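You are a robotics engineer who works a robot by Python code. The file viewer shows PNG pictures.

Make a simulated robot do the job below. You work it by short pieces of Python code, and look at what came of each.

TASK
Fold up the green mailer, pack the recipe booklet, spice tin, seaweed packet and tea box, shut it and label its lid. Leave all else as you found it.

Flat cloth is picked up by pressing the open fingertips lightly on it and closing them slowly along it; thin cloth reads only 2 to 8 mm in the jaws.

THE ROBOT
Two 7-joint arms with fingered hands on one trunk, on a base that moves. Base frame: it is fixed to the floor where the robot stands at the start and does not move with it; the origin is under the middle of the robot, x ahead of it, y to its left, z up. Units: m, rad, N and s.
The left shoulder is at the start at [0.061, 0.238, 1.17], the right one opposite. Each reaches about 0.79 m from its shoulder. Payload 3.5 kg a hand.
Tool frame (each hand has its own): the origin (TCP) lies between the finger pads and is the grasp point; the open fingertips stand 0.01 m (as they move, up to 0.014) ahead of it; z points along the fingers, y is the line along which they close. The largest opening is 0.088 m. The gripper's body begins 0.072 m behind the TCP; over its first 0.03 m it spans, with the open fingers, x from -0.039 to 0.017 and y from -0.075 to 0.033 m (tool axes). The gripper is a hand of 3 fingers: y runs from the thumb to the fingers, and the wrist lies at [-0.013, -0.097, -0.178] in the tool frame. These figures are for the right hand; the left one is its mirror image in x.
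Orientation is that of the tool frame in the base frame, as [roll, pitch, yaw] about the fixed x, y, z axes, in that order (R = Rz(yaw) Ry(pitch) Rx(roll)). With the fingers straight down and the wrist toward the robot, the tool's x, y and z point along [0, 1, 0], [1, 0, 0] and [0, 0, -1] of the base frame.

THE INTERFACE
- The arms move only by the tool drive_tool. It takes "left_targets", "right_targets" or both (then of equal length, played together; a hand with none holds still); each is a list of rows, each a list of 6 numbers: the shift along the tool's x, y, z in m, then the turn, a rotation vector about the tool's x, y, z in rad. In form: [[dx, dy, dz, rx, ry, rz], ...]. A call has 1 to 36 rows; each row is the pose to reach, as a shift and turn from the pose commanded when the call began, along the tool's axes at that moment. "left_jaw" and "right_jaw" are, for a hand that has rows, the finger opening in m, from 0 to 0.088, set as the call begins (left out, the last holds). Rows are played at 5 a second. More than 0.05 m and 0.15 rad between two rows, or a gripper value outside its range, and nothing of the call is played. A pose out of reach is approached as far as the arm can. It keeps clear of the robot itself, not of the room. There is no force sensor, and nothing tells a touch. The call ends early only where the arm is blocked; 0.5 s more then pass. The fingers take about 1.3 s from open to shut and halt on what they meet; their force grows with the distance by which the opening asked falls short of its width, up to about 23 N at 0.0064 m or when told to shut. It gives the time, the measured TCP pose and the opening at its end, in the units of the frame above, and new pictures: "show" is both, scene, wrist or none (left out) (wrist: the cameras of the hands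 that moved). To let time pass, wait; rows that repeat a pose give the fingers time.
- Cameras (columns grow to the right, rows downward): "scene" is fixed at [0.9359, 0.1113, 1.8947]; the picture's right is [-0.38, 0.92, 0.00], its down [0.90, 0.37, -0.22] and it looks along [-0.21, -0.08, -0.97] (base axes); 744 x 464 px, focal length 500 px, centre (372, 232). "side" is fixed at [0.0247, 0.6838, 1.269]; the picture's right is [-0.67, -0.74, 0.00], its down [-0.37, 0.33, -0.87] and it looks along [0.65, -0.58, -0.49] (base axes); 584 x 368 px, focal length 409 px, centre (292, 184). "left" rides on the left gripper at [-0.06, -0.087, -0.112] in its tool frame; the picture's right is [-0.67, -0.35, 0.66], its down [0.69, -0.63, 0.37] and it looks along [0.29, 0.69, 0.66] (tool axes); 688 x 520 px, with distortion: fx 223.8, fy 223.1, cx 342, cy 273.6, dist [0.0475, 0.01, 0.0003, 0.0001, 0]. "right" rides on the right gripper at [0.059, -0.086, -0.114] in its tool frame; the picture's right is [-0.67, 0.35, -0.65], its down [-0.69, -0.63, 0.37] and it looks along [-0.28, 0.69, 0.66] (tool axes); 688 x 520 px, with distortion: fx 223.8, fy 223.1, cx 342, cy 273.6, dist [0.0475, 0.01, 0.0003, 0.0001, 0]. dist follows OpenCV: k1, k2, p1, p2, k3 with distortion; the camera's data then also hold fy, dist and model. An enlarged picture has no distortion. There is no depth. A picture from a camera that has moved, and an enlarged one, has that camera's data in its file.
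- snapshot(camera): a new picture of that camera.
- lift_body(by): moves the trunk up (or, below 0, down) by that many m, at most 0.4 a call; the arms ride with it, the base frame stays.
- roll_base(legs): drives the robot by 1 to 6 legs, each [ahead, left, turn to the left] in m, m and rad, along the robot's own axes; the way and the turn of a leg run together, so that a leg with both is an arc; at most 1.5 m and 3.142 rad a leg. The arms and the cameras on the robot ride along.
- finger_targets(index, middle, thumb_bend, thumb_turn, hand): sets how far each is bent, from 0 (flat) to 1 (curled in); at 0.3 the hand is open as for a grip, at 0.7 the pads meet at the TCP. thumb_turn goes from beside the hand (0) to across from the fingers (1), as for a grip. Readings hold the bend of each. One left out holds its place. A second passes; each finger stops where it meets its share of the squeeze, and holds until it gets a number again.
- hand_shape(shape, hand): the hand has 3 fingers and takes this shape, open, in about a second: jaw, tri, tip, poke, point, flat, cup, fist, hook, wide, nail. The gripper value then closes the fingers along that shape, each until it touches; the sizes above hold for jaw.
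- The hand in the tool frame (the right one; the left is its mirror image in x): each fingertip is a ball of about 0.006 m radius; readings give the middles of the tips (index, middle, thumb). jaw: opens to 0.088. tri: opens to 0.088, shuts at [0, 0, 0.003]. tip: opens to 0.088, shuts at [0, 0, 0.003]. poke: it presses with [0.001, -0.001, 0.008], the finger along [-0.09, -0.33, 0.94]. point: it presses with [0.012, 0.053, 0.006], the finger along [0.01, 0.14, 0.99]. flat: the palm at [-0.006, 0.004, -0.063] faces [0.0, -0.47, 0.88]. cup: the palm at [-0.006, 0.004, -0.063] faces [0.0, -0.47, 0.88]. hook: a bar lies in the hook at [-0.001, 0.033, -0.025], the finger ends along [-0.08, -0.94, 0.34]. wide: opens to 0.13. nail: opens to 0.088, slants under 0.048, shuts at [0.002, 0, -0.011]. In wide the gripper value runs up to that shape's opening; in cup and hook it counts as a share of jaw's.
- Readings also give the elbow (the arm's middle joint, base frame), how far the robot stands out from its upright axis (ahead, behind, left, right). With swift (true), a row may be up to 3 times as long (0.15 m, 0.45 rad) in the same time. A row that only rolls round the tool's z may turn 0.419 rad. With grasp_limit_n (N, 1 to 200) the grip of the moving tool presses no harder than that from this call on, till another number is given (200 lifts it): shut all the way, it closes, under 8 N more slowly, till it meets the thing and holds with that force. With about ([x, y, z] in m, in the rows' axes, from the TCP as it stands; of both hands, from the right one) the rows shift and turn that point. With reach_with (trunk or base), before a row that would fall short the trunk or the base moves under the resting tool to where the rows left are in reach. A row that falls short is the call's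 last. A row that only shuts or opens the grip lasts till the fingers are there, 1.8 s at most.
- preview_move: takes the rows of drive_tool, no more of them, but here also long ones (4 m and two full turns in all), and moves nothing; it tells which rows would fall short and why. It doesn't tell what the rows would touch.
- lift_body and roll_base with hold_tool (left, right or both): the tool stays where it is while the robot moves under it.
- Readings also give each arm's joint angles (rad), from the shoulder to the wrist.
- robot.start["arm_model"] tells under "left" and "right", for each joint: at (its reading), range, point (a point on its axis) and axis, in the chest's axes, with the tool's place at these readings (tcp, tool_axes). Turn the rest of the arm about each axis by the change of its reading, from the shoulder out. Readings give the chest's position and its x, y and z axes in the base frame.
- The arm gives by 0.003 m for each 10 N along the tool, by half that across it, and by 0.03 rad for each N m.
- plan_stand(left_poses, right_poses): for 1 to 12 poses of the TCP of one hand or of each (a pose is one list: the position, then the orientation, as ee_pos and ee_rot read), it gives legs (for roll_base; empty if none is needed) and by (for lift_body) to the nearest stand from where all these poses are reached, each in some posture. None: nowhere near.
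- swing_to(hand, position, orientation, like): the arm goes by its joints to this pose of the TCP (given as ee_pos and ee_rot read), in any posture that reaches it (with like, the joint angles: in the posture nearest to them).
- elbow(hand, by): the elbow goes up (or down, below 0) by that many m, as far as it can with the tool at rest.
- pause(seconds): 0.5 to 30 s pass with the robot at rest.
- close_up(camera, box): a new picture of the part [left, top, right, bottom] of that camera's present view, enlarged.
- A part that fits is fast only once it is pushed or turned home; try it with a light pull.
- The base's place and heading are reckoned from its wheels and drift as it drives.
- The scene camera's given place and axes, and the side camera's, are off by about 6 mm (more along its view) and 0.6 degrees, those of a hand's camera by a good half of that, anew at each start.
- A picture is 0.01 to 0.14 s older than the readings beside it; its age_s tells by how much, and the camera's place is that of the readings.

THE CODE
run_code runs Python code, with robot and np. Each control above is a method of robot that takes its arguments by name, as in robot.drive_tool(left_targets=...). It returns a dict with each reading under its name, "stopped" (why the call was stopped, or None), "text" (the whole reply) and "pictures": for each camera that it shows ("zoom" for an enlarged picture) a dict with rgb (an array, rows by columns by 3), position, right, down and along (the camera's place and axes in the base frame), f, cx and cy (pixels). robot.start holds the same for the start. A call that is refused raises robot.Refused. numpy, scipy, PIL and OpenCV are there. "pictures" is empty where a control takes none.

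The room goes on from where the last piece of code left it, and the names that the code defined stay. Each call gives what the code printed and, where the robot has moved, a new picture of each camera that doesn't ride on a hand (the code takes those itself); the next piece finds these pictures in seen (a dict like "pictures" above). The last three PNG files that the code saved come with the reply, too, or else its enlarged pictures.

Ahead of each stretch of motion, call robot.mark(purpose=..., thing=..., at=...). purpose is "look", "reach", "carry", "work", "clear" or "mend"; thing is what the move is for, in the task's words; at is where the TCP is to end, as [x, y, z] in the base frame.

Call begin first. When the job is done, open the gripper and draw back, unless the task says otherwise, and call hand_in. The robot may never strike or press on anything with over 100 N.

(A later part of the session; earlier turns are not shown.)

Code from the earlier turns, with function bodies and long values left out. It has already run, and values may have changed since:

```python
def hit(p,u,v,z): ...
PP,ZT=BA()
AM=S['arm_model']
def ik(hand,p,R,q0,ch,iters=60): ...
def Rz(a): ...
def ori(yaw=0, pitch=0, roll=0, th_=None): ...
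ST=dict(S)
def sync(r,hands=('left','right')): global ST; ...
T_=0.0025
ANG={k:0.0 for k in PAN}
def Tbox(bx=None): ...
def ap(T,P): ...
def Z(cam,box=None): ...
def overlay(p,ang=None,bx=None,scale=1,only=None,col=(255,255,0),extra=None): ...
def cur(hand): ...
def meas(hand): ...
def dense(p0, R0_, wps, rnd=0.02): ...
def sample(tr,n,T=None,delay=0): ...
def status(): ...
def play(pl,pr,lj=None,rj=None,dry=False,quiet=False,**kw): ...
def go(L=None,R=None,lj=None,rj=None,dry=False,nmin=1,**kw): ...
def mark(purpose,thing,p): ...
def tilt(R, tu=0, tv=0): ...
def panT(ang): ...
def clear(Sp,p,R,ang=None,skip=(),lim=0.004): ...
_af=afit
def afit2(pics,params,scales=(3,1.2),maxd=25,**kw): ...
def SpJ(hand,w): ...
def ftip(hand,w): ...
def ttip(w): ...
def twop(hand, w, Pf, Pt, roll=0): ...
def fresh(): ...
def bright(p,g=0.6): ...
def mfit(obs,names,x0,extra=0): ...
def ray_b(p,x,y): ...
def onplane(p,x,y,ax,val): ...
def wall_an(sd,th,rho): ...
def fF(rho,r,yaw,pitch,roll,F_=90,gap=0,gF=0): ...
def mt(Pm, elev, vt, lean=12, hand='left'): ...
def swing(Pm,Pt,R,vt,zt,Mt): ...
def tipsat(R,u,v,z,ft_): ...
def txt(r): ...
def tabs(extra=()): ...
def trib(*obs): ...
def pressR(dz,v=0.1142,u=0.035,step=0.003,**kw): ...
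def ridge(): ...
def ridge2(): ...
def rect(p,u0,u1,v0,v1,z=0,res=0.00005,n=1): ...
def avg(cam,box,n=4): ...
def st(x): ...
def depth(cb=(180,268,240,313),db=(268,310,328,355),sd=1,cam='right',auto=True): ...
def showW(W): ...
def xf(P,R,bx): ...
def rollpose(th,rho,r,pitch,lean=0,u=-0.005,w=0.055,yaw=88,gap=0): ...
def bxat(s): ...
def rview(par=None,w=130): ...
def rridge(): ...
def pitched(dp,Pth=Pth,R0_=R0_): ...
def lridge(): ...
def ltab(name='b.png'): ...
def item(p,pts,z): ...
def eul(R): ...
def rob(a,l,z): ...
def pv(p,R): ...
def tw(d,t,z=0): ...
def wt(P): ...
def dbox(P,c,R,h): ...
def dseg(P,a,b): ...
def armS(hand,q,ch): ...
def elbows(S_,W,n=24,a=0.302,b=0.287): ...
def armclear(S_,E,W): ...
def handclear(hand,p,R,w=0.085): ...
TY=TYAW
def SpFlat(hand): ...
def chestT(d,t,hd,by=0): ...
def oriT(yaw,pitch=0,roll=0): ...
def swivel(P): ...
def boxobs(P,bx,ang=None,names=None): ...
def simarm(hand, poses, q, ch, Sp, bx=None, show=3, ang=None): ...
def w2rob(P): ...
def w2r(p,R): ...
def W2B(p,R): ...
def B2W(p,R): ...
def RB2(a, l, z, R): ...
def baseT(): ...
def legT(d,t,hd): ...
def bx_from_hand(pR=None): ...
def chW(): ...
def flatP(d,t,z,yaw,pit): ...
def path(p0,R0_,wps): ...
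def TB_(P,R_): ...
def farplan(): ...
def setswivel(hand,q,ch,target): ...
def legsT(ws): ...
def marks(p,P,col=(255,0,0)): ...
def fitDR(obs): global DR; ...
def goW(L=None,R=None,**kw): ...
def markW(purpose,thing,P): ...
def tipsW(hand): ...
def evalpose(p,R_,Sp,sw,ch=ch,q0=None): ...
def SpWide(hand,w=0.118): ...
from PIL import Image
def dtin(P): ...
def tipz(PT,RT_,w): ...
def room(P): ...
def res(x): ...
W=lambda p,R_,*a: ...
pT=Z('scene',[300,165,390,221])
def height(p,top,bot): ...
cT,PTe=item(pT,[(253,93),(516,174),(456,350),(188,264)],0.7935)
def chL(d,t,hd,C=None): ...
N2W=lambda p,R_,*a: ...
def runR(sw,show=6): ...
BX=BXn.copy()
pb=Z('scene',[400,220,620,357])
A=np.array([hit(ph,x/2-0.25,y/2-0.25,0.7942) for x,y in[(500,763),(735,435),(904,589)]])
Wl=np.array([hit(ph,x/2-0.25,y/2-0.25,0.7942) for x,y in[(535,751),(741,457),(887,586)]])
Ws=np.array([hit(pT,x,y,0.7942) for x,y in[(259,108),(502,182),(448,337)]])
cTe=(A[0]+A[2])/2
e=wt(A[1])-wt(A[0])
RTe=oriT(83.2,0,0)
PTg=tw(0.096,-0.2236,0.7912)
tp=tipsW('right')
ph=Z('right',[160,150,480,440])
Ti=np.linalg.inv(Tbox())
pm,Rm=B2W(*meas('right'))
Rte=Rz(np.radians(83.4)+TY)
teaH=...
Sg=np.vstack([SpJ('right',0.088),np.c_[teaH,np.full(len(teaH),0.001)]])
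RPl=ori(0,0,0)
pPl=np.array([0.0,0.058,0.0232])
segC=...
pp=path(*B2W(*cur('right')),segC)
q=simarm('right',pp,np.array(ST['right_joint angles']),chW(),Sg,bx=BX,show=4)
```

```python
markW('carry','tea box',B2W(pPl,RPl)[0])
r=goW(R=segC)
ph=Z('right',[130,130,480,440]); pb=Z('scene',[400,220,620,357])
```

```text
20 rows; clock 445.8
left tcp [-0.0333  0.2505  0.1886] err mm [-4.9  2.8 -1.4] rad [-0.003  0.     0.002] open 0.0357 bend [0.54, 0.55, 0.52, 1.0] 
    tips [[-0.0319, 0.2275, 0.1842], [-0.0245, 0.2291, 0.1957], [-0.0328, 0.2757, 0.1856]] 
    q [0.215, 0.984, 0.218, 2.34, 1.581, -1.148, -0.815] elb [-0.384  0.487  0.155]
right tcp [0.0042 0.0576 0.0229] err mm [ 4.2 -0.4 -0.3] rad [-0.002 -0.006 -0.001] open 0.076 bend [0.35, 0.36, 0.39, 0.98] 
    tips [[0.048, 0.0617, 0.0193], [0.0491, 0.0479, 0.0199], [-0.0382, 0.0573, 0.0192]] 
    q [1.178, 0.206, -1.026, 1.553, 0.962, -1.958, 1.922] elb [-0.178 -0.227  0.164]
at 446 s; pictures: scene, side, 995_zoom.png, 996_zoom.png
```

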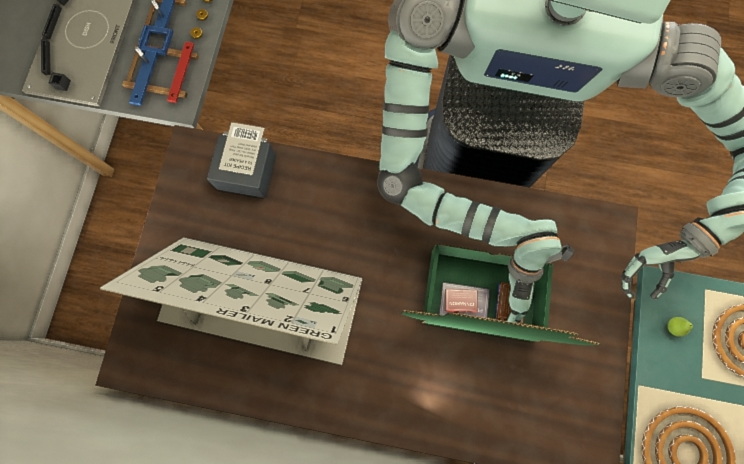

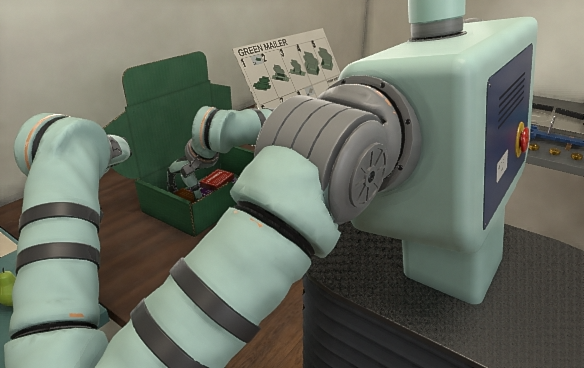

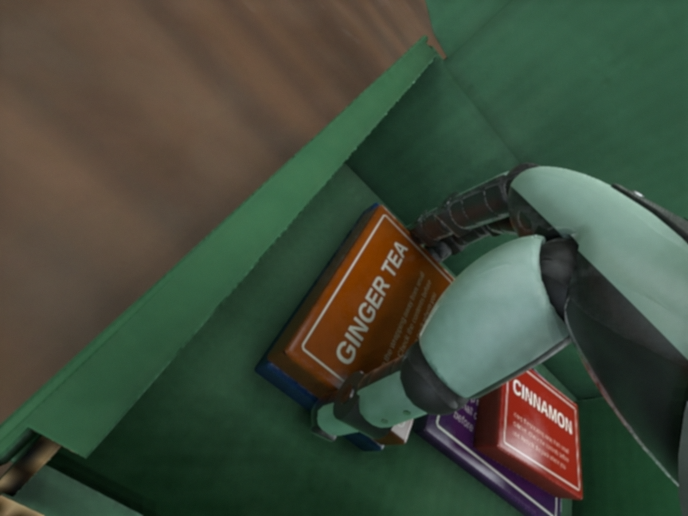

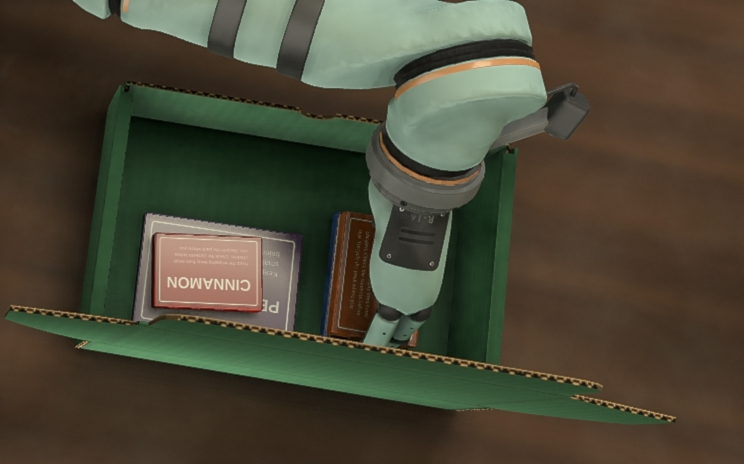

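```python
ANG['lid']=0.2
def onp(k,uv,off=0,**a):   # point on panel k (flat coords), off = height over the inner face
    return ap(panT({**ANG,**a})[k],np.array([uv[0],uv[1],off]))
print(onp('lid',(0.1545,0)),onp('lid',(0.3095,0)),onp('tuck',(0.378,0)),onp('lid',(0.3095,0),lid=90),onp('tuck',(0.378,0),lid=90,tuck=90),onp('F',(-0.153,0)),onp('fL',(0.25,0.178),-T_,lid=90,fL=90))
def both(PL,PR,SL,SR,angs=None,show=4,ql=None,qr=None,names=('F','B','lid','tuck','fL','fR','oL','oR','sL','sR')):
    ch=chW(); ql=np.array(ST['left_joint angles']) if ql is None else ql; qr=np.array(ST['right_joint angles']) if qr is None else qr; worst={}; n=len(PL or PR)
    for i in range(n):
        al={};txt=''
        for h,PP,S in(('left',PL,SL),('right',PR,SR)):
            q=ql if h=='left' else qr
            p,R_=B2W(*(PP[i] if PP else cur(h))); q,e,P=ik(h,p,R_,q,ch)
            if h=='left': ql=q
            else: qr=q
            A_=armS(h,q,ch); A_[-1,3]=0.056; a=np.vstack([np.c_[p+S[:,:3]@R_.T,S[:,3]],A_]); al[h]=a
            o={k:v-a[:,3] for k,v in room(a[:,:3]).items()}; o.update({k:v-a[:,3] for k,v in boxobs(a[:,:3],BX,angs[i] if angs else None,names).items()})
            wa=wt(a[:,:3]); o['table']=np.hypot(np.maximum(-wa[:,0],0),np.maximum(wa[:,2]-0.7805,0))-a[:,3]
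            for k,v in o.items():
                if v.min()<worst.get(h[0]+':'+k,(9,))[0]: worst[h[0]+':'+k]=(round(float(v.min()),4),i,int(v.argmin()))
            lim=np.array(AM[h]['range']); mg=np.minimum(q-lim[:,0],lim[:,1]-q).min(); txt+=' | %s e%.3f sw%d mg%.2f %s'%(h[0],e,swivel(P),mg,q.round(1))
            if e>0.002: txt+='!!'
        d=(np.linalg.norm(al['left'][:,None,:3]-al['right'][None,:,:3],axis=-1)-al['left'][:,None,3]-al['right'][None,:,3]).min()
        if d<worst.get('hands',(9,))[0]: worst['hands']=(round(float(d),3),i)
        if i%show==0 or i==n-1 or '!!' in txt: print(i,txt)
    print({k:v for k,v in worst.items() if v[0]<0.03}); return ql,qr
Rpush=ori(0); FT=ftip('right',0.088)
def pushP(th,r=0.052,gap=0,v=-0.035): return onp('tuck',(0.3095+r,v),-T_-0.006-gap,tuck=th)-Rpush@FT
Rsup=tilt(ori(-90),88); pSup=onp('lid',(0.1545+0.092,0.04),0.0115)
print(pushP(0),pushP(112),pSup)
c0=cur('right'); pb0=pushP(0,gap=0.008)
segU=[(c0[0]+[-0.004,0,0.04],Rpush,0.025,0.02),(np.array([-0.008,0.0,0.17]),Rpush,0.046,0.05),(np.array([0.0,-0.035,0.325]),Rpush,0.046,0.02),(np.r_[pb0[:2],0.325],Rpush,0.03,0.02),(pb0,Rpush,0.02)]
segV=[(pSup+[-0.05,0.05,0.005],tilt(ori(-90),80),0.04,0.03),(pSup+[-0.015,0,0],Rsup,0.025,0.01),(pSup,Rsup,0.008)]
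tr=dense(*c0,segU); tl=dense(*cur('left'),segV); print(tr[0][-1],tl[0][-1]); nR=int(np.ceil(tr[0][-1])); nL=int(np.ceil(tl[0][-1])); n=nR+4
PR=sample(tr,n,T=nR,delay=1); PL=sample(tl,n,T=nL,delay=n-nL)
ql1,qr1=both(PL,PR,SpJ('left',0.035),SpJ('right',0.088))
ths=np.linspace(0,112,15); PR2=[(pushP(t),Rpush) for t in ths]
ql2,qr2=both([PL[-1]]*15,PR2,SpJ('left',0.035),SpJ('right',0.088),angs=[{'tuck':t} for t in ths],ql=ql1,qr=qr1,show=7)
```

```text
[0.0774 0.     0.0742] [0.0762 0.     0.2292] [0.0756 0.     0.2977] [-0.0763  0.      0.0723] [-0.0748  0.      0.0051] [-0.0811  0.      0.0727] [-0.0165  0.1138  0.0083]
[ 0.0347 -0.033   0.2843] [-0.023  -0.033   0.2191] [0.0652 0.04   0.1661]
11.531066908690233 9.315145288578911
0  | l e0.000 sw-53 mg0.20 [ 0.2  1.   0.2  2.3  1.6 -1.2 -0.8] | r e0.000 sw56 mg0.61 [ 1.2  0.2 -1.   1.6  1.  -1.9  1.9]
4  | l e0.000 sw-53 mg0.20 [ 0.2  1.   0.2  2.3  1.6 -1.2 -0.8] | r e0.000 sw52 mg0.48 [ 1.2  0.3 -0.8  1.8  1.3 -2.4  2.1]
8  | l e0.000 sw-42 mg0.15 [ 0.4  0.7 -0.1  2.4  1.1 -1.1 -0.8] | r e0.000 sw63 mg0.19 [ 1.6  0.5 -0.7  1.8  2.  -2.7  2.3]
12  | l e0.000 sw-26 mg0.37 [ 0.5  0.4 -0.4  2.1  0.5 -0.8 -1.1] | r e0.000 sw49 mg0.20 [ 1.5  0.4 -0.5  1.6  1.7 -2.7  2. ]
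15  | l e0.000 sw-25 mg0.49 [ 0.5  0.3 -0.4  2.   0.5 -0.7 -1.2] | r e0.000 sw49 mg0.20 [ 1.5  0.4 -0.5  1.6  1.7 -2.7  2. ]
{'l:F': (0.0207, 13, 38), 'l:lid': (0.0021, 15, 29), 'l:oL': (0.0168, 14, 38), 'l:sL': (0.0159, 15, 38), 'l:table': (0.017, 15, 46), 'r:F': (0.0207, 2, 9), 'r:B': (0.0186, 0, 26), 'r:lid': (0.0223, 2, 26), 'r:tuck': (0.0029, 15, 15), 'r:table': (0.0166, 0, 29)}
0  | l e0.000 sw-25 mg0.49 [ 0.5  0.3 -0.4  2.   0.5 -0.7 -1.2] | r e0.000 sw51 mg0.19 [ 1.5  0.4 -0.5  1.7  1.8 -2.7  2.1]
7  | l e0.000 sw-25 mg0.49 [ 0.5  0.3 -0.4  2.   0.5 -0.7 -1.2] | r e0.000 sw63 mg0.20 [ 1.5  0.5 -0.7  1.9  2.  -2.7  2.3]
14  | l e0.000 sw-25 mg0.49 [ 0.5  0.3 -0.4  2.   0.5 -0.7 -1.2] | r e0.000 sw60 mg0.21 [ 1.4  0.5 -0.7  2.   1.8 -2.7  2.3]
{'l:F': (0.0255, 14, 38), 'l:lid': (0.0021, 0, 29), 'l:tuck': (0.017, 14, 21), 'l:oL': (0.0168, 0, 38), 'l:sL': (0.0159, 14, 38), 'l:table': (0.017, 14, 46), 'r:tuck': (-0.0047, 0, 15)}
at 446 s; pictures: none, as the robot has not moved
```

```python
print(ST['trunk travel left (down, up)'])
bt=baseT(); chH=chestT(bt[0],bt[1],bt[2],0.055); _chW=chW
def withch(c,f):
    global chW
    chW=lambda:c
    try: return f()
    finally: chW=_chW
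ql0,_,_=ik('left',*B2W(*cur('left')),np.array(ST['left_joint angles']),chH); c1=(c0[0]+[0,0,0.12],c0[1]); qr0,_,_=ik('right',*B2W(*c1),np.array(ST['right_joint angles']),chH)
Rpush=ori(0,8); pb0=pushP(0,gap=0.014)
segU=[(np.array([-0.005,-0.02,0.29]),Rpush,0.046,0.04),(np.array([0.012,-0.035,0.33]),Rpush,0.046,0.02),(np.r_[pb0[:2],0.33],Rpush,0.03,0.02),(pb0,Rpush,0.02)]
tr=dense(*c1,segU); nR=int(np.ceil(tr[0][-1])); n=nR+4
PR=sample(tr,n,T=nR); PL=sample(tl,n,T=nL,delay=n-nL)
ql1,qr1=withch(chH,lambda:both(PL,PR,SpJ('left',0.035),SpJ('right',0.088),ql=ql0,qr=qr0))
PR2=[(pushP(t),Rpush) for t in ths]
ql2,qr2=withch(chH,lambda:both([PL[-1]]*15,PR2,SpJ('left',0.035),SpJ('right',0.088),angs=[{'tuck':t} for t in ths],ql=ql1,qr=qr1,show=7))
# L-hold
def Lpose(hand,th,phi,w=0.056,yaw=-42,lean=20,s=0.04,l=0.118,gap=0,rot=None):
    sg=1 if hand=='left' else -1; k='fL' if sg>0 else 'fR'
    T0=panT({**ANG,'lid':0.0})['lid']; T1=panT({**ANG,'lid':phi})['lid']; M=(T1@np.linalg.inv(T0))[:3,:3]
    if rot is not None: M=(panT({**ANG,'lid':rot})['lid']@np.linalg.inv(T0))[:3,:3]
    R_=M@tilt(ori(sg*yaw),0,-sg*lean)
    return onp(k,(0.1545+l,sg*(0.1125+s)),-T_-0.0062-gap,lid=phi,**{k:th})-R_@ttip(w),R_
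for w_,yaw,lean in[(0.056,-42,20),(0.06,-45,20),(0.056,-40,25),(0.05,-35,25)]:
    p,R_=Lpose('left',98,0,w_,yaw,lean); S=SpJ('left',w_); print(w_,yaw,lean,p.round(3),[(p+R_@S[i,:3]).round(3).tolist() for i in(9,19,29)],clear(S,p,R_,{'tuck':57,'fL':98,'lid':0},lim=0.012))
```

```text
[-0.184, 0.27]
0  | l e0.000 sw-45 mg0.40 [ 0.1  0.7  0.   2.1  1.4 -1.  -1.2] | r e0.000 sw59 mg0.63 [ 1.2  0.2 -1.   1.5  1.  -1.9  1.9]
4  | l e0.000 sw-42 mg0.39 [ 0.1  0.7 -0.   2.1  1.3 -1.  -1.3] | r e0.000 sw58 mg0.56 [ 1.2  0.4 -0.8  1.9  1.3 -2.3  2. ]
8  | l e0.000 sw-18 mg0.55 [ 0.2  0.3 -0.3  2.   0.8 -0.6 -1.7] | r e0.000 sw57 mg0.79 [ 1.2  0.4 -0.8  1.7  1.2 -2.1  1.8]
12  | l e0.000 sw-17 mg0.59 [ 0.3  0.2 -0.4  1.7  0.8 -0.3 -1.9] | r e0.000 sw57 mg0.80 [ 1.2  0.4 -0.8  1.7  1.1 -2.   1.7]
13  | l e0.000 sw-18 mg0.60 [ 0.3  0.2 -0.4  1.7  0.8 -0.3 -1.9] | r e0.000 sw57 mg0.80 [ 1.2  0.4 -0.8  1.7  1.1 -2.   1.7]
{'l:F': (0.0207, 11, 38), 'l:lid': (0.0021, 13, 29), 'l:oL': (0.0168, 12, 38), 'l:sL': (0.0159, 13, 38), 'r:lid': (0.0183, 0, 26), 'r:tuck': (0.005, 13, 14)}
0  | l e0.000 sw-18 mg0.60 [ 0.3  0.2 -0.4  1.7  0.8 -0.3 -1.9] | r e0.000 sw57 mg0.74 [ 1.2  0.4 -0.8  1.8  1.1 -2.1  1.8]
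7  | l e0.000 sw-18 mg0.60 [ 0.3  0.2 -0.4  1.7  0.8 -0.3 -1.9] | r e0.000 sw56 mg0.56 [ 1.1  0.4 -0.8  2.   1.2 -2.2  2. ]
14  | l e0.000 sw-18 mg0.60 [ 0.3  0.2 -0.4  1.7  0.8 -0.3 -1.9] | r e0.000 sw57 mg0.55 [ 1.   0.5 -0.9  2.   1.  -2.1  1.9]
{'l:F': (0.0255, 14, 38), 'l:lid': (0.0021, 0, 29), 'l:tuck': (0.017, 14, 21), 'l:oL': (0.0168, 0, 38), 'l:sL': (0.0159, 14, 38), 'r:tuck': (-0.0061, 0, 15)}
0.056 -42 20 [0.063 0.093 0.202] [[0.037, 0.114, 0.192], [0.084, 0.068, 0.208], [0.094, 0.077, 0.204]] {'lid': (-1.8, 14), 'tuck': (-1.5, 14), 'fL': (-0.0, 9)}
0.06 -45 20 [0.063 0.091 0.202] [[0.037, 0.114, 0.192], [0.085, 0.063, 0.21], [0.095, 0.072, 0.206]] {'lid': (-1.8, 15), 'tuck': (-1.7, 14), 'fL': (-0.0, 9)}
0.056 -40 25 [0.064 0.095 0.203] [[0.037, 0.114, 0.192], [0.086, 0.071, 0.211], [0.096, 0.08, 0.207]] {'lid': (0.4, 15), 'tuck': (0.9, 14), 'fL': (-0.0, 9)}
0.05 -35 25 [0.063 0.099 0.201] [[0.037, 0.114, 0.192], [0.085, 0.078, 0.208], [0.094, 0.088, 0.203]] {'lid': (-0.0, 19), 'tuck': (0.7, 14), 'fL': (-0.0, 9)}
at 446 s; pictures: none, as the robot has not moved
```

```python
markW('clear','tea box',B2W(*c1)[0])
r=play(None,[cur('right')],rj=0.088,quiet=True)
r=robot.lift_body(by=0.12); sync(r); print(r['stopped']); status(); print(ST['chest position'],ST['chest axes'],baseT())
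c1=cur('right'); tr=dense(*c1,segU); tl=dense(*cur('left'),segV); nR=int(np.ceil(tr[0][-1])); nL=int(np.ceil(tl[0][-1])); n=nR+4
PR=sample(tr,n,T=nR); PL=sample(tl,n,T=nL,delay=n-nL)
ql1,qr1=both(PL,PR,SpJ('left',0.035),SpJ('right',0.088))
pb=Z('scene',[400,220,620,357]); ph=Z('left'); pr_=Z('right'); Image.fromarray(np.hstack([overlay(ph),overlay(pr_)])).save('/tmp/h.png'); Image.fromarray(overlay(pb)).save('/tmp/o.png')
```

```text
None
left tcp [-0.0309  0.2516  0.3085] err mm [0. 0. 0.] rad [0. 0. 0.] open 0.0357 bend [0.54, 0.54, 0.52, 1.0] 
    tips [[-0.0295, 0.2286, 0.3042], [-0.022, 0.2302, 0.3157], [-0.0304, 0.2767, 0.3054]] 
    q [0.298, 1.386, -0.237, 2.194, 1.484, -0.606, -0.846] elb [-0.401  0.526  0.393]
right tcp [0.0024 0.0573 0.1396] err mm [0. 0. 0.] rad [0. 0. 0.] open 0.0873 bend [0.31, 0.3, 0.29, 0.97] 
    tips [[0.0503, 0.062, 0.1365], [0.0515, 0.048, 0.137], [-0.0484, 0.0578, 0.1385]] 
    q [0.801, -0.147, -0.56, 1.347, 0.436, -1.834, 1.367] elb [-0.28  -0.159  0.236]
[0.2227, 0.1818, 1.2305] [[0.9773, 0.2025, -0.0627], [-0.203, 0.9792, -0.0019], [0.061, 0.0146, 0.998]] [-0.244  0.123 -0.274]
0  | l e0.000 sw-80 mg0.34 [ 0.3  1.4 -0.3  2.2  1.5 -0.6 -0.9] | r e0.000 sw18 mg0.27 [ 0.8 -0.1 -0.5  1.4  0.4 -1.9  1.4]
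4  | l e0.000 sw-71 mg0.33 [ 0.3  1.1 -0.3  2.2  1.1 -0.6 -0.8] | r e0.000 sw9 mg0.25 [ 0.8 -0.1 -0.3  1.8  0.6 -2.3  1.3]
8  | l e0.000 sw-42 mg0.61 [ 0.3  0.6 -0.5  1.9  0.4 -0.4 -1.1] | r e0.000 sw15 mg0.36 [ 0.9 -0.  -0.3  1.6  0.6 -2.1  1.2]
12  | l e0.000 sw-32 mg0.73 [ 0.4  0.3 -0.6  1.6  0.2 -0.2 -1.2] | r e0.000 sw16 mg0.37 [ 0.9 -0.  -0.3  1.6  0.6 -2.1  1.2]
13  | l e0.000 sw-33 mg0.73 [ 0.4  0.3 -0.6  1.6  0.2 -0.1 -1.2] | r e0.000 sw16 mg0.37 [ 0.9 -0.  -0.3  1.6  0.6 -2.1  1.2]
{'l:F': (0.0209, 11, 38), 'l:lid': (0.0021, 13, 29), 'l:oL': (0.0168, 12, 38), 'l:sL': (0.0159, 13, 38), 'r:lid': (0.0162, 0, 26), 'r:tuck': (0.005, 13, 14)}
at 450 s; pictures: scene, side, h.png, o.png
```

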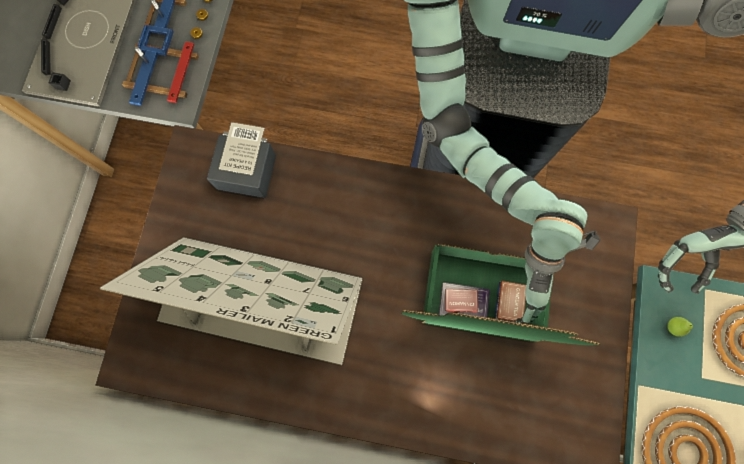

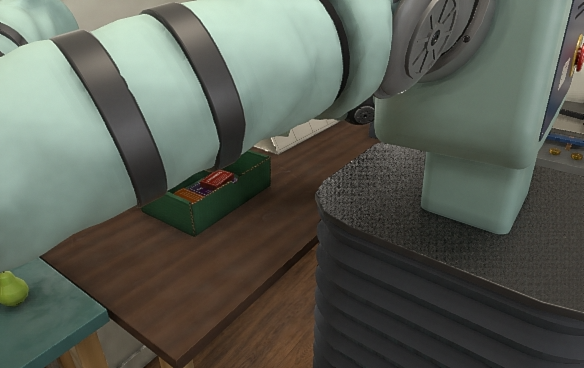

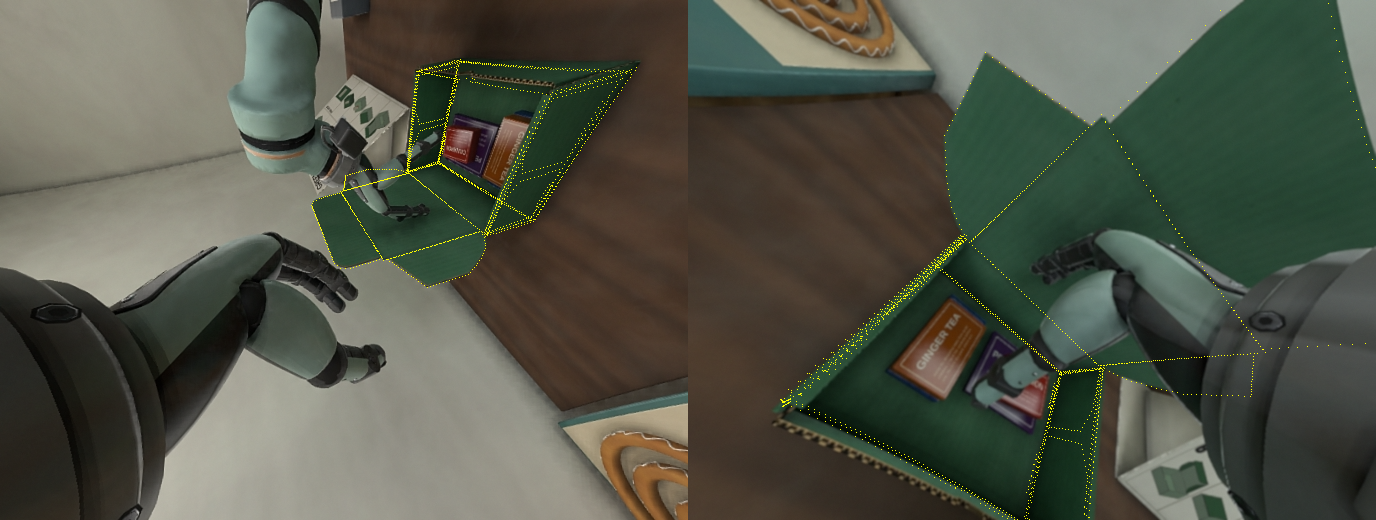

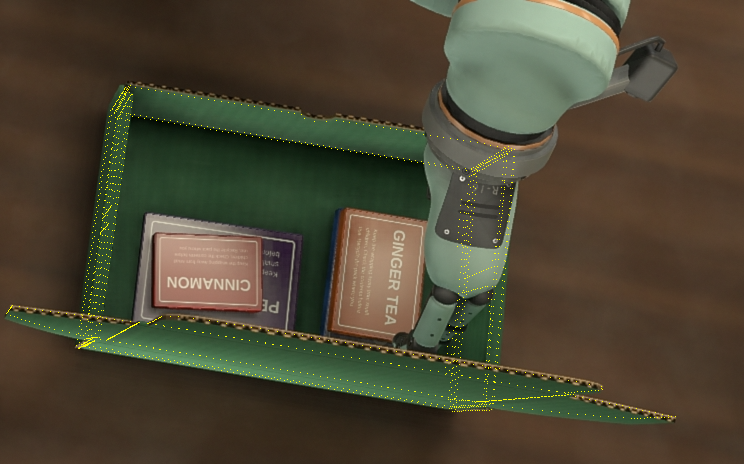

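```python
SL=SpJ('left',0.035); SR=SpJ('right',0.088)
for yw,tl_ in[(-15,88),(15,88),(-15,78),(0,75)]:
    R_=Rz(np.radians(yw))@tilt(ori(-90),tl_); p=onp('lid',(0.1545+0.09,0.04),0.0); p[0]-=((SL[:,:3]@R_.T)[:,0]+SL[:,3]).max()+0.002
    sv=[(p+[-0.05,0.05,0.012],Rz(np.radians(yw))@tilt(ori(-90),tl_-8),0.04,0.03),(p+[-0.015,0,0],R_,0.025,0.01),(p,R_,0.008)]
    t_=dense(*cur('left'),sv); nL=int(np.ceil(t_[0][-1])); print(yw,tl_,p.round(3)); both(sample(t_,n,T=nL,delay=n-nL),PR,SL,SR,show=20); print(clear(SL,p,R_,{'tuck':114},lim=0.02))
```

```text
-15 88 [0.06  0.04  0.164]
0  | l e0.000 sw-80 mg0.34 [ 0.3  1.4 -0.3  2.2  1.5 -0.6 -0.9] | r e0.000 sw18 mg0.27 [ 0.8 -0.1 -0.5  1.4  0.4 -1.9  1.4]
13  | l e0.000 sw-74 mg1.02 [ 0.7  0.7 -1.1  1.5  0.9  0.3 -1.7] | r e0.000 sw16 mg0.37 [ 0.9 -0.  -0.3  1.6  0.6 -2.1  1.2]
{'l:lid': (0.002, 13, 9), 'l:oL': (0.0294, 12, 38), 'l:sL': (0.0295, 12, 38), 'r:lid': (0.0162, 0, 26), 'r:tuck': (0.005, 13, 14)}
{'lid': (2.0, 9), 'tuck': (17.2, 22)}
15 88 [0.059 0.04  0.164]
0  | l e0.000 sw-80 mg0.34 [ 0.3  1.4 -0.3  2.2  1.5 -0.6 -0.9] | r e0.000 sw18 mg0.27 [ 0.8 -0.1 -0.5  1.4  0.4 -1.9  1.4]
13  | l e0.000 sw-11 mg0.47 [ 0.3  0.1 -0.4  1.6 -0.5 -0.3 -0.7] | r e0.000 sw16 mg0.37 [ 0.9 -0.  -0.3  1.6  0.6 -2.1  1.2]
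{'l:F': (0.0147, 13, 38), 'l:lid': (0.0019, 13, 29), 'l:oL': (0.0224, 13, 38), 'l:sL': (0.0188, 13, 38), 'r:lid': (0.0162, 0, 26), 'r:tuck': (0.005, 13, 14)}
{'F': (14.7, 38), 'lid': (1.9, 29), 'tuck': (16.7, 21), 'sL': (18.8, 38), 'iL': (19.3, 38)}
-15 78 [0.06  0.04  0.164]
0  | l e0.000 sw-80 mg0.34 [ 0.3  1.4 -0.3  2.2  1.5 -0.6 -0.9] | r e0.000 sw18 mg0.27 [ 0.8 -0.1 -0.5  1.4  0.4 -1.9  1.4]
13  | l e0.000 sw-71 mg0.96 [ 0.8  0.7 -1.   1.6  1.3 -0.  -1.7] | r e0.000 sw16 mg0.37 [ 0.9 -0.  -0.3  1.6  0.6 -2.1  1.2]
{'l:lid': (0.002, 13, 9), 'r:lid': (0.0162, 0, 26), 'r:tuck': (0.005, 13, 14)}
{'lid': (2.0, 9), 'tuck': (10.8, 22)}
0 75 [0.063 0.04  0.164]
0  | l e0.000 sw-80 mg0.34 [ 0.3  1.4 -0.3  2.2  1.5 -0.6 -0.9] | r e0.000 sw18 mg0.27 [ 0.8 -0.1 -0.5  1.4  0.4 -1.9  1.4]
13  | l e0.000 sw-40 mg0.82 [ 0.5  0.4 -0.6  1.6  0.4 -0.4 -1. ] | r e0.000 sw16 mg0.37 [ 0.9 -0.  -0.3  1.6  0.6 -2.1  1.2]
{'l:lid': (0.0019, 13, 29), 'r:lid': (0.0162, 0, 26), 'r:tuck': (0.005, 13, 14)}
{'lid': (1.9, 29), 'tuck': (5.3, 21)}
at 450 s; pictures: none, as the robot has not moved
```

```python
yw,tl_=8,81
Rsup=Rz(np.radians(yw))@tilt(ori(-90),tl_); pSup=onp('lid',(0.1545+0.09,0.04),0.0); pSup[0]-=((SL[:,:3]@Rsup.T)[:,0]+SL[:,3]).max()+0.002
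segV=[(pSup+[-0.05,0.05,0.012],Rz(np.radians(yw))@tilt(ori(-90),tl_-8),0.04,0.03),(pSup+[-0.015,0,0],Rsup,0.025,0.01),(pSup,Rsup,0.008)]
t_=dense(*cur('left'),segV); nL=int(np.ceil(t_[0][-1])); PL=sample(t_,n,T=nL,delay=n-nL); both(PL,PR,SL,SR,show=20)
mark('reach','green mailer tuck flap',pb0) if False else markW('reach','green mailer',B2W(pb0,Rpush)[0])
r=play(PL,PR)
ph=Z('left'); pr_=Z('right'); Image.fromarray(np.hstack([overlay(ph),overlay(pr_)])).save('/tmp/h.png')
```

```text
0  | l e0.000 sw-80 mg0.34 [ 0.3  1.4 -0.3  2.2  1.5 -0.6 -0.9] | r e0.000 sw18 mg0.27 [ 0.8 -0.1 -0.5  1.4  0.4 -1.9  1.4]
13  | l e0.000 sw-26 mg0.66 [ 0.4  0.3 -0.5  1.6 -0.  -0.4 -0.8] | r e0.000 sw16 mg0.37 [ 0.9 -0.  -0.3  1.6  0.6 -2.1  1.2]
{'l:lid': (0.0019, 13, 29), 'l:sL': (0.0284, 13, 38), 'r:lid': (0.0162, 0, 26), 'r:tuck': (0.005, 13, 14)}
14 rows; clock 453.7
left tcp [0.0622 0.0378 0.1671] err mm [ 1.1 -2.2  2.9] rad [-0.    -0.003 -0.001] open 0.0357 bend [0.54, 0.55, 0.52, 1.0] 
    tips [[0.0682, 0.0158, 0.1618], [0.0698, 0.0164, 0.1755], [0.0608, 0.0632, 0.1668]] 
    q [0.396, 0.265, -0.552, 1.662, -0.038, -0.452, -0.813] elb [-0.348  0.286  0.176]
right tcp [ 0.0488 -0.033   0.2794] err mm [0.1 0.  2. ] rad [-0.002 -0.004  0.003] open 0.0873 bend [0.31, 0.3, 0.29, 0.97] 
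    tips [[0.0967, -0.0277, 0.2831], [0.0979, -0.0416, 0.2838], [-0.0013, -0.0331, 0.2711]] 
    q [1.059, 0.271, -0.616, 1.628, 0.942, -2.046, 1.553] elb [-0.211 -0.264  0.309]
at 454 s; pictures: scene, side, h.png
```

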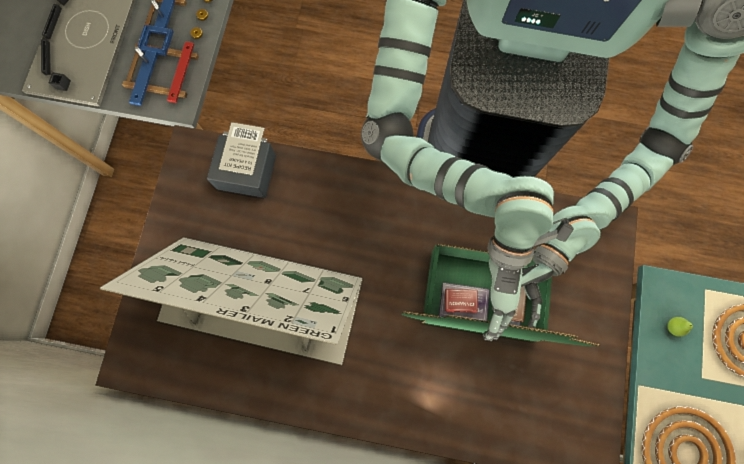

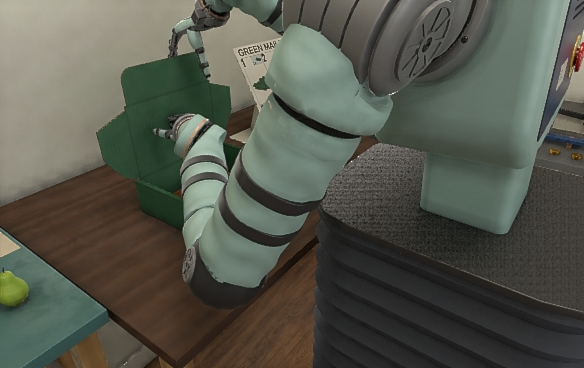

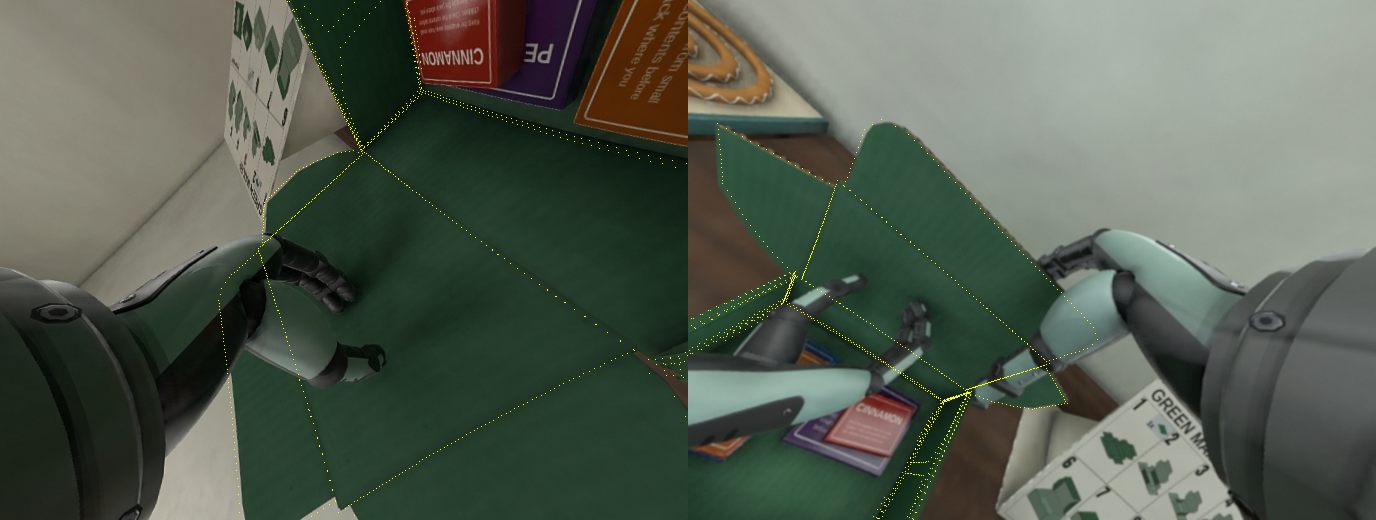

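```python
wps=[(pushP(t,r=0.053-0.007*t/114,gap=0.006*max(0,1-t/40))+[0,0,-0.001],Rpush,0.012,0.004) for t in np.linspace(0,114,14)]
markW('work','green mailer',B2W(*wps[-1][:2])[0])
r=go(R=wps)
ANG['tuck']=112
ph=Z('left'); pr_=Z('right'); pd=Z('side',[60,30,290,175]); pb=Z('scene',[400,220,620,357]); afit2([ph,pr_,pd,pb],['lid','tuck','BX'])
Image.fromarray(np.hstack([overlay(ph),overlay(pr_)])).save('/tmp/h.png'); Image.fromarray(overlay(pd)).save('/tmp/o.png')
```

```text
10 rows; clock 456.2
left tcp [0.0601 0.0379 0.165 ] err mm [-1.  -2.1  0.8] rad [ 0.004 -0.002 -0.001] open 0.0357 bend [0.54, 0.54, 0.52, 1.0] 
    tips [[0.0661, 0.016, 0.1596], [0.0677, 0.0164, 0.1733], [0.0586, 0.0633, 0.1648]] 
    q [0.396, 0.267, -0.555, 1.662, -0.037, -0.452, -0.813] elb [-0.349  0.285  0.173]
right tcp [-0.0145 -0.035   0.2156] err mm [ 2.4 -2.   3.8] rad [ 0.    -0.009  0.003] open 0.0872 bend [0.31, 0.3, 0.29, 0.97] 
    tips [[0.0333, -0.0297, 0.2196], [0.0357, -0.0438, 0.221], [-0.0639, -0.0357, 0.2066]] 
    q [0.848, 0.295, -0.735, 1.862, 0.843, -2.093, 1.681] elb [-0.25  -0.284  0.256]
BX [ 0.779   0.2985 -0.09  ] {'lid': 0.2, 'tuck': 112.0} unfit ['lid', 'tuck']
at 456 s; pictures: scene, side, h.png, o.png
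```

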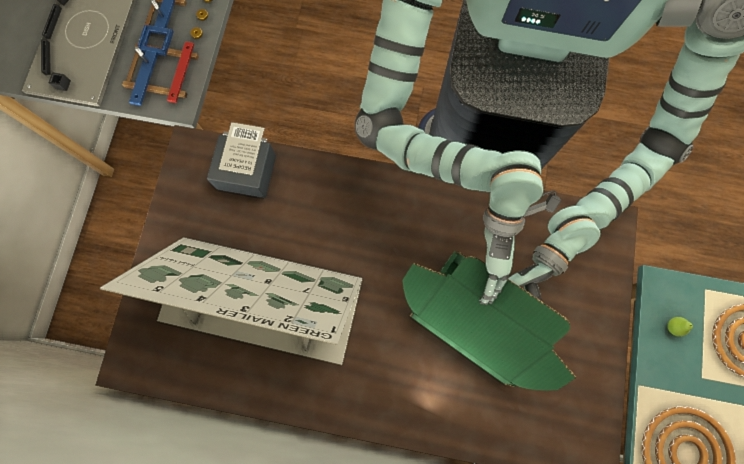

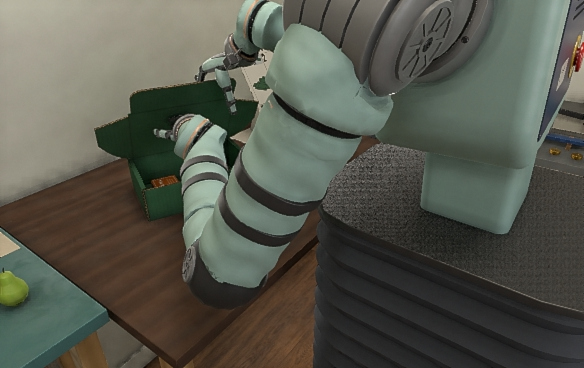

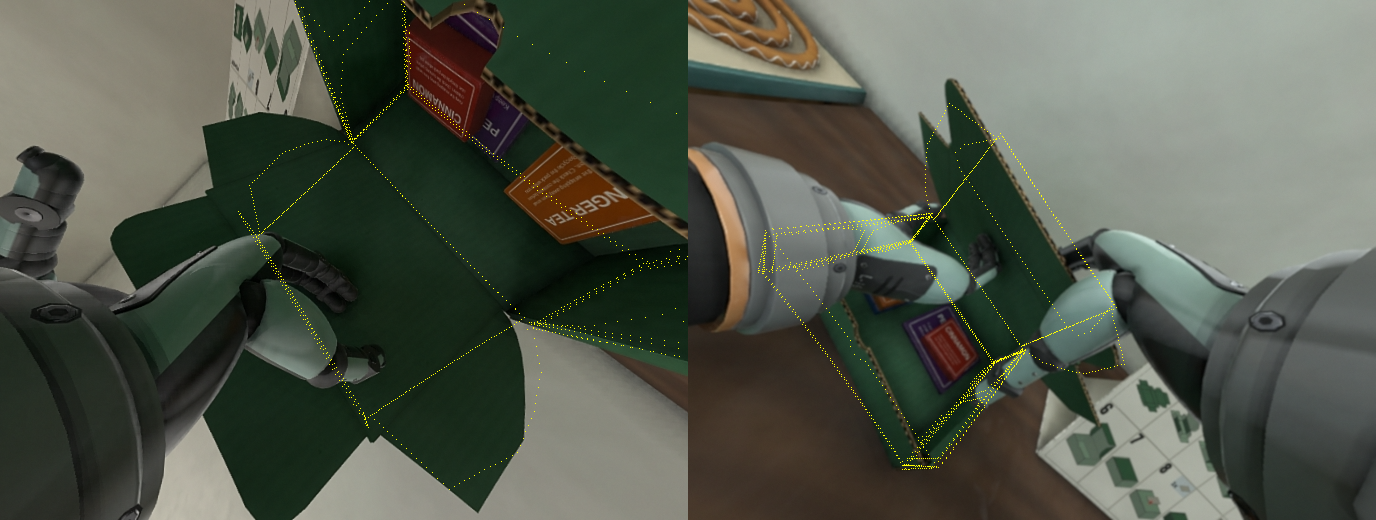

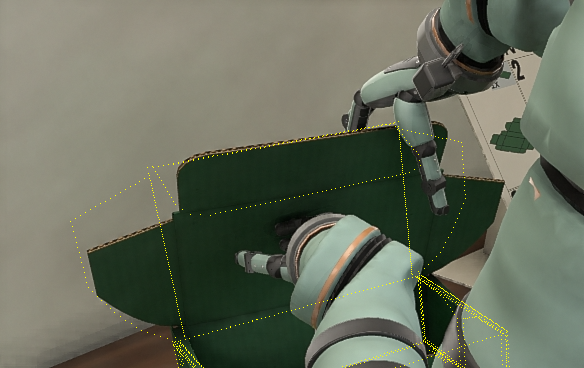

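```python
pb=Z('scene',[380,230,640,392]); ANG['tuck']=15; ANG['lid']=30
```

```text
at 456 s; pictures: 1014_zoom.png
```

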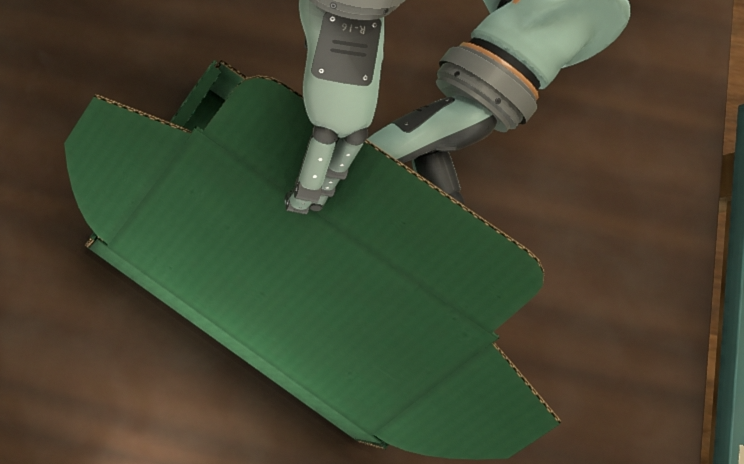

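```python
BX=np.array([0.779,0.2985,TY-np.radians(22)]); ANG['lid']=33; ANG['tuck']=5
_af([pb,pd,ph,pr_],['BX','lid','tuck'],scales=(12,6,3,1.2)); _af([pb,pd,ph,pr_],['BX','lid','tuck','fL','fR','F','B'],scales=(3,1.2))
print(wt(np.r_[BX[:2],0]),np.degrees(BX[2]-TY)); status()
Image.fromarray(np.hstack([overlay(ph),overlay(pr_)])).save('/tmp/h.png'); Image.fromarray(overlay(pd)).save('/tmp/o.png'); Image.fromarray(overlay(pb)).save('/tmp/b.png')
print(clear(SL,*meas('left'),lim=0.015),clear(SR,*meas('right'),lim=0.015))
```

```text
inliers 663 / 1425 DR [-0.0028  0.0081 -0.001 ] BX [ 0.7899  0.2996 -0.2263] {'lid': 31.4, 'tuck': 7.4}
inliers 688 / 1438 DR [-0.0028  0.0081 -0.001 ] BX [ 0.7897  0.2996 -0.2245] {'lid': 32.3, 'tuck': 6.0, 'fL': -0.8, 'fR': -0.4, 'F': 86.6, 'B': 89.8}
[0.3231 0.1294 0.    ] -24.827215334533427
left tcp [-0.0125  0.0434  0.165 ] err mm [ 0.  -2.3  0.8] rad [ 0.004  0.    -0.001] open 0.0357 bend [0.54, 0.54, 0.52, 1.0] 
    tips [[0.0026, 0.0264, 0.1596], [0.0038, 0.0275, 0.1733], [-0.025, 0.0655, 0.1648]] 
    q [0.396, 0.267, -0.555, 1.662, -0.037, -0.452, -0.813] elb [-0.488  0.085  0.173]
right tcp [-0.0473 -0.0549  0.2156] err mm [ 3.1 -0.7  3.8] rad [ 0.004 -0.008  0.003] open 0.0872 bend [0.31, 0.3, 0.29, 0.97] 
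    tips [[-0.0067, -0.0291, 0.2196], [0.0017, -0.0406, 0.221], [-0.0913, -0.0773, 0.2066]] 
    q [0.848, 0.295, -0.735, 1.862, 0.843, -2.093, 1.681] elb [-0.149 -0.382  0.256]
{'lid': (3.5, 29)} {'lid': (8.4, 29), 'tuck': (0.2, 19)}
at 456 s; pictures: h.png, o.png, b.png
```

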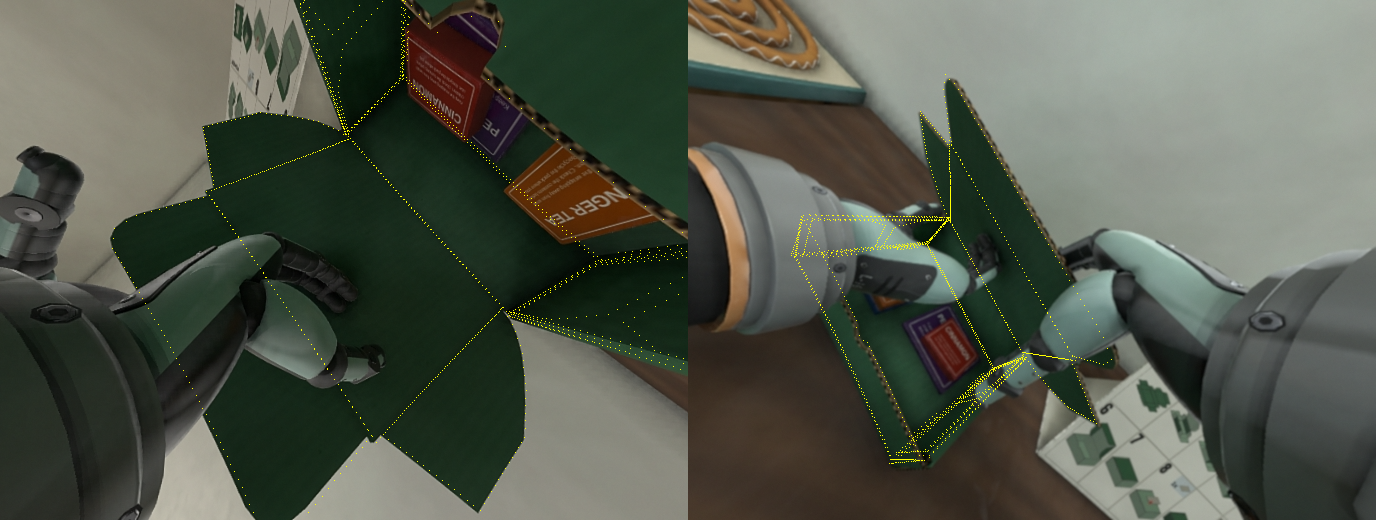

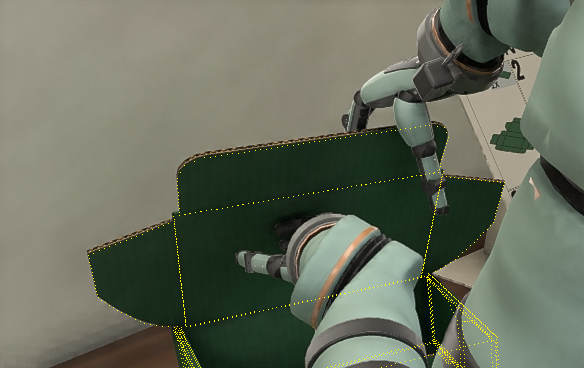

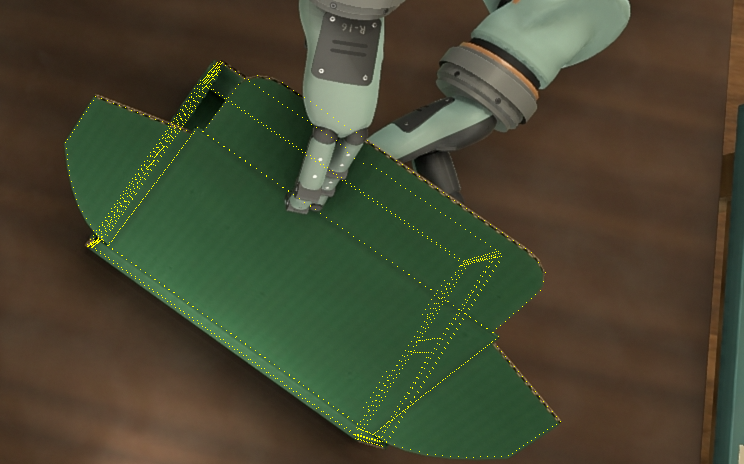

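```python
ANG['fL']=ANG['fR']=0; ANG['B']=90; ANG['F']=87.2
RH=tilt(ori(-90),32); pH=np.array([-0.038,0.1203,0.056]); cl=cur('left'); print(cl[0])
segA=[(np.array([-0.055,0.085,0.155]),Rz(np.radians(20))@tilt(ori(-90),65),0.035,0.03),(pH+[-0.025,0,0.045],RH,0.035,0.02),(pH,RH,0.018)]
PLa=path(*cl,segA); print(len(PLa)); qlA,qrA=both(PLa,None,SL,SR,show=3)
```

```text
[-0.0125  0.0457  0.1642]
14
0  | l e0.000 sw-33 mg0.75 [ 0.4  0.3 -0.6  1.7  0.1 -0.5 -0.8] | r e0.000 sw42 mg0.66 [ 0.8  0.3 -0.7  1.8  0.8 -2.1  1.7]
3  | l e0.000 sw-67 mg0.76 [ 0.6  0.8 -0.9  1.8  0.6 -0.4 -0.8] | r e0.000 sw42 mg0.66 [ 0.8  0.3 -0.7  1.8  0.8 -2.1  1.7]
6  | l e0.000 sw-115 mg0.80 [ 1.3  1.  -1.8  1.6  1.1  0.1 -0.9] | r e0.000 sw42 mg0.66 [ 0.8  0.3 -0.7  1.8  0.8 -2.1  1.7]
9  | l e0.000 sw-154 mg0.09 [ 1.7  0.7 -2.5  1.3  0.7  0.7 -0.3] | r e0.000 sw42 mg0.66 [ 0.8  0.3 -0.7  1.8  0.8 -2.1  1.7]
12  | l e0.000 sw-158 mg0.07 [ 1.6  0.5 -2.5  1.   0.5  0.9 -0.1] | r e0.000 sw42 mg0.66 [ 0.8  0.3 -0.7  1.8  0.8 -2.1  1.7]
13  | l e0.000 sw-158 mg0.07 [ 1.5  0.5 -2.5  0.9  0.5  0.9 -0.1] | r e0.000 sw42 mg0.66 [ 0.8  0.3 -0.7  1.8  0.8 -2.1  1.7]
{'l:F': (0.0128, 13, 12), 'l:lid': (0.0091, 0, 29), 'l:tuck': (0.0229, 0, 23), 'l:oL': (0.0135, 13, 9), 'l:sL': (0.014, 11, 19), 'r:lid': (0.004, 13, 29), 'r:tuck': (-0.004, 13, 19)}
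at 456 s; pictures: none, as the robot has not moved
```

```python
for y1,t1,y2,t2,yE,tE in[(33,55,20,35,0,32),(33,55,25,30,10,25),(30,50,15,28,0,22)]:
    RH=Rz(np.radians(yE))@tilt(ori(-90),tE)
    segA=[(np.array([-0.045,0.062,0.148]),Rz(np.radians(y1))@tilt(ori(-90),t1),0.04,0.03),(pH+[-0.02,-0.005,0.05],Rz(np.radians(y2))@tilt(ori(-90),t2),0.04,0.02),(pH,RH,0.025)]
    PLa=path(*cl,segA); print(len(PLa)); qlA,qrA=both(PLa,None,SL,SR,show=5)
```

```text
13
0  | l e0.000 sw-30 mg0.70 [ 0.4  0.3 -0.6  1.7  0.  -0.5 -0.8] | r e0.000 sw42 mg0.66 [ 0.8  0.3 -0.7  1.8  0.8 -2.1  1.7]
5  | l e0.000 sw-57 mg0.84 [ 0.6  0.7 -0.7  1.7  1.  -0.8 -0.8] | r e0.000 sw42 mg0.66 [ 0.8  0.3 -0.7  1.8  0.8 -2.1  1.7]
10  | l e0.000 sw-64 mg0.90 [ 0.8  0.6 -0.8  1.1  2.  -1.1 -1.6] | r e0.000 sw42 mg0.66 [ 0.8  0.3 -0.7  1.8  0.8 -2.1  1.7]
12  | l e0.000 sw-61 mg0.76 [ 0.9  0.5 -0.7  0.9  2.1 -1.2 -1.8] | r e0.000 sw42 mg0.66 [ 0.8  0.3 -0.7  1.8  0.8 -2.1  1.7]
{'l:F': (0.0128, 12, 12), 'l:lid': (0.0074, 0, 29), 'l:tuck': (0.0219, 0, 23), 'l:oL': (0.0115, 10, 8), 'l:sL': (0.0127, 10, 8), 'r:lid': (0.004, 12, 29), 'r:tuck': (-0.004, 12, 19)}
13
0  | l e0.000 sw-30 mg0.70 [ 0.4  0.3 -0.6  1.7  0.  -0.5 -0.8] | r e0.000 sw42 mg0.66 [ 0.8  0.3 -0.7  1.8  0.8 -2.1  1.7]
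5  | l e0.000 sw-51 mg0.80 [ 0.6  0.6 -0.7  1.7  0.9 -0.9 -0.7] | r e0.000 sw42 mg0.66 [ 0.8  0.3 -0.7  1.8  0.8 -2.1  1.7]
10  | l e0.000 sw-61 mg1.01 [ 0.8  0.6 -0.7  1.2  1.8 -1.1 -1.3] | r e0.000 sw42 mg0.66 [ 0.8  0.3 -0.7  1.8  0.8 -2.1  1.7]
12  | l e0.000 sw-58 mg0.89 [ 0.9  0.5 -0.7  0.9  1.9 -1.2 -1.5] | r e0.000 sw42 mg0.66 [ 0.8  0.3 -0.7  1.8  0.8 -2.1  1.7]
{'l:F': (0.0222, 12, 12), 'l:lid': (0.0071, 0, 29), 'l:tuck': (0.0217, 0, 23), 'l:oL': (0.0107, 10, 9), 'l:sL': (0.0117, 10, 8), 'r:lid': (0.004, 12, 29), 'r:tuck': (-0.004, 12, 19)}
14
0  | l e0.000 sw-30 mg0.71 [ 0.4  0.3 -0.6  1.7  0.  -0.5 -0.8] | r e0.000 sw42 mg0.66 [ 0.8  0.3 -0.7  1.8  0.8 -2.1  1.7]
5  | l e0.000 sw-54 mg0.79 [ 0.6  0.6 -0.7  1.7  0.9 -0.9 -0.7] | r e0.000 sw42 mg0.66 [ 0.8  0.3 -0.7  1.8  0.8 -2.1  1.7]
10  | l e0.000 sw-66 mg0.90 [ 0.9  0.7 -0.8  1.2  2.  -1.1 -1.4] | r e0.000 sw42 mg0.66 [ 0.8  0.3 -0.7  1.8  0.8 -2.1  1.7]
13  | l e0.000 sw-62 mg0.62 [ 1.   0.4 -0.8  0.7  2.2 -1.4 -1.7] | r e0.000 sw42 mg0.66 [ 0.8  0.3 -0.7  1.8  0.8 -2.1  1.7]
{'l:F': (0.0199, 13, 12), 'l:lid': (0.0065, 0, 29), 'l:tuck': (0.0214, 0, 23), 'l:oL': (0.0113, 11, 9), 'l:sL': (0.0125, 11, 9), 'r:lid': (0.004, 13, 29), 'r:tuck': (-0.004, 13, 19)}
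at 456 s; pictures: none, as the robot has not moved
```

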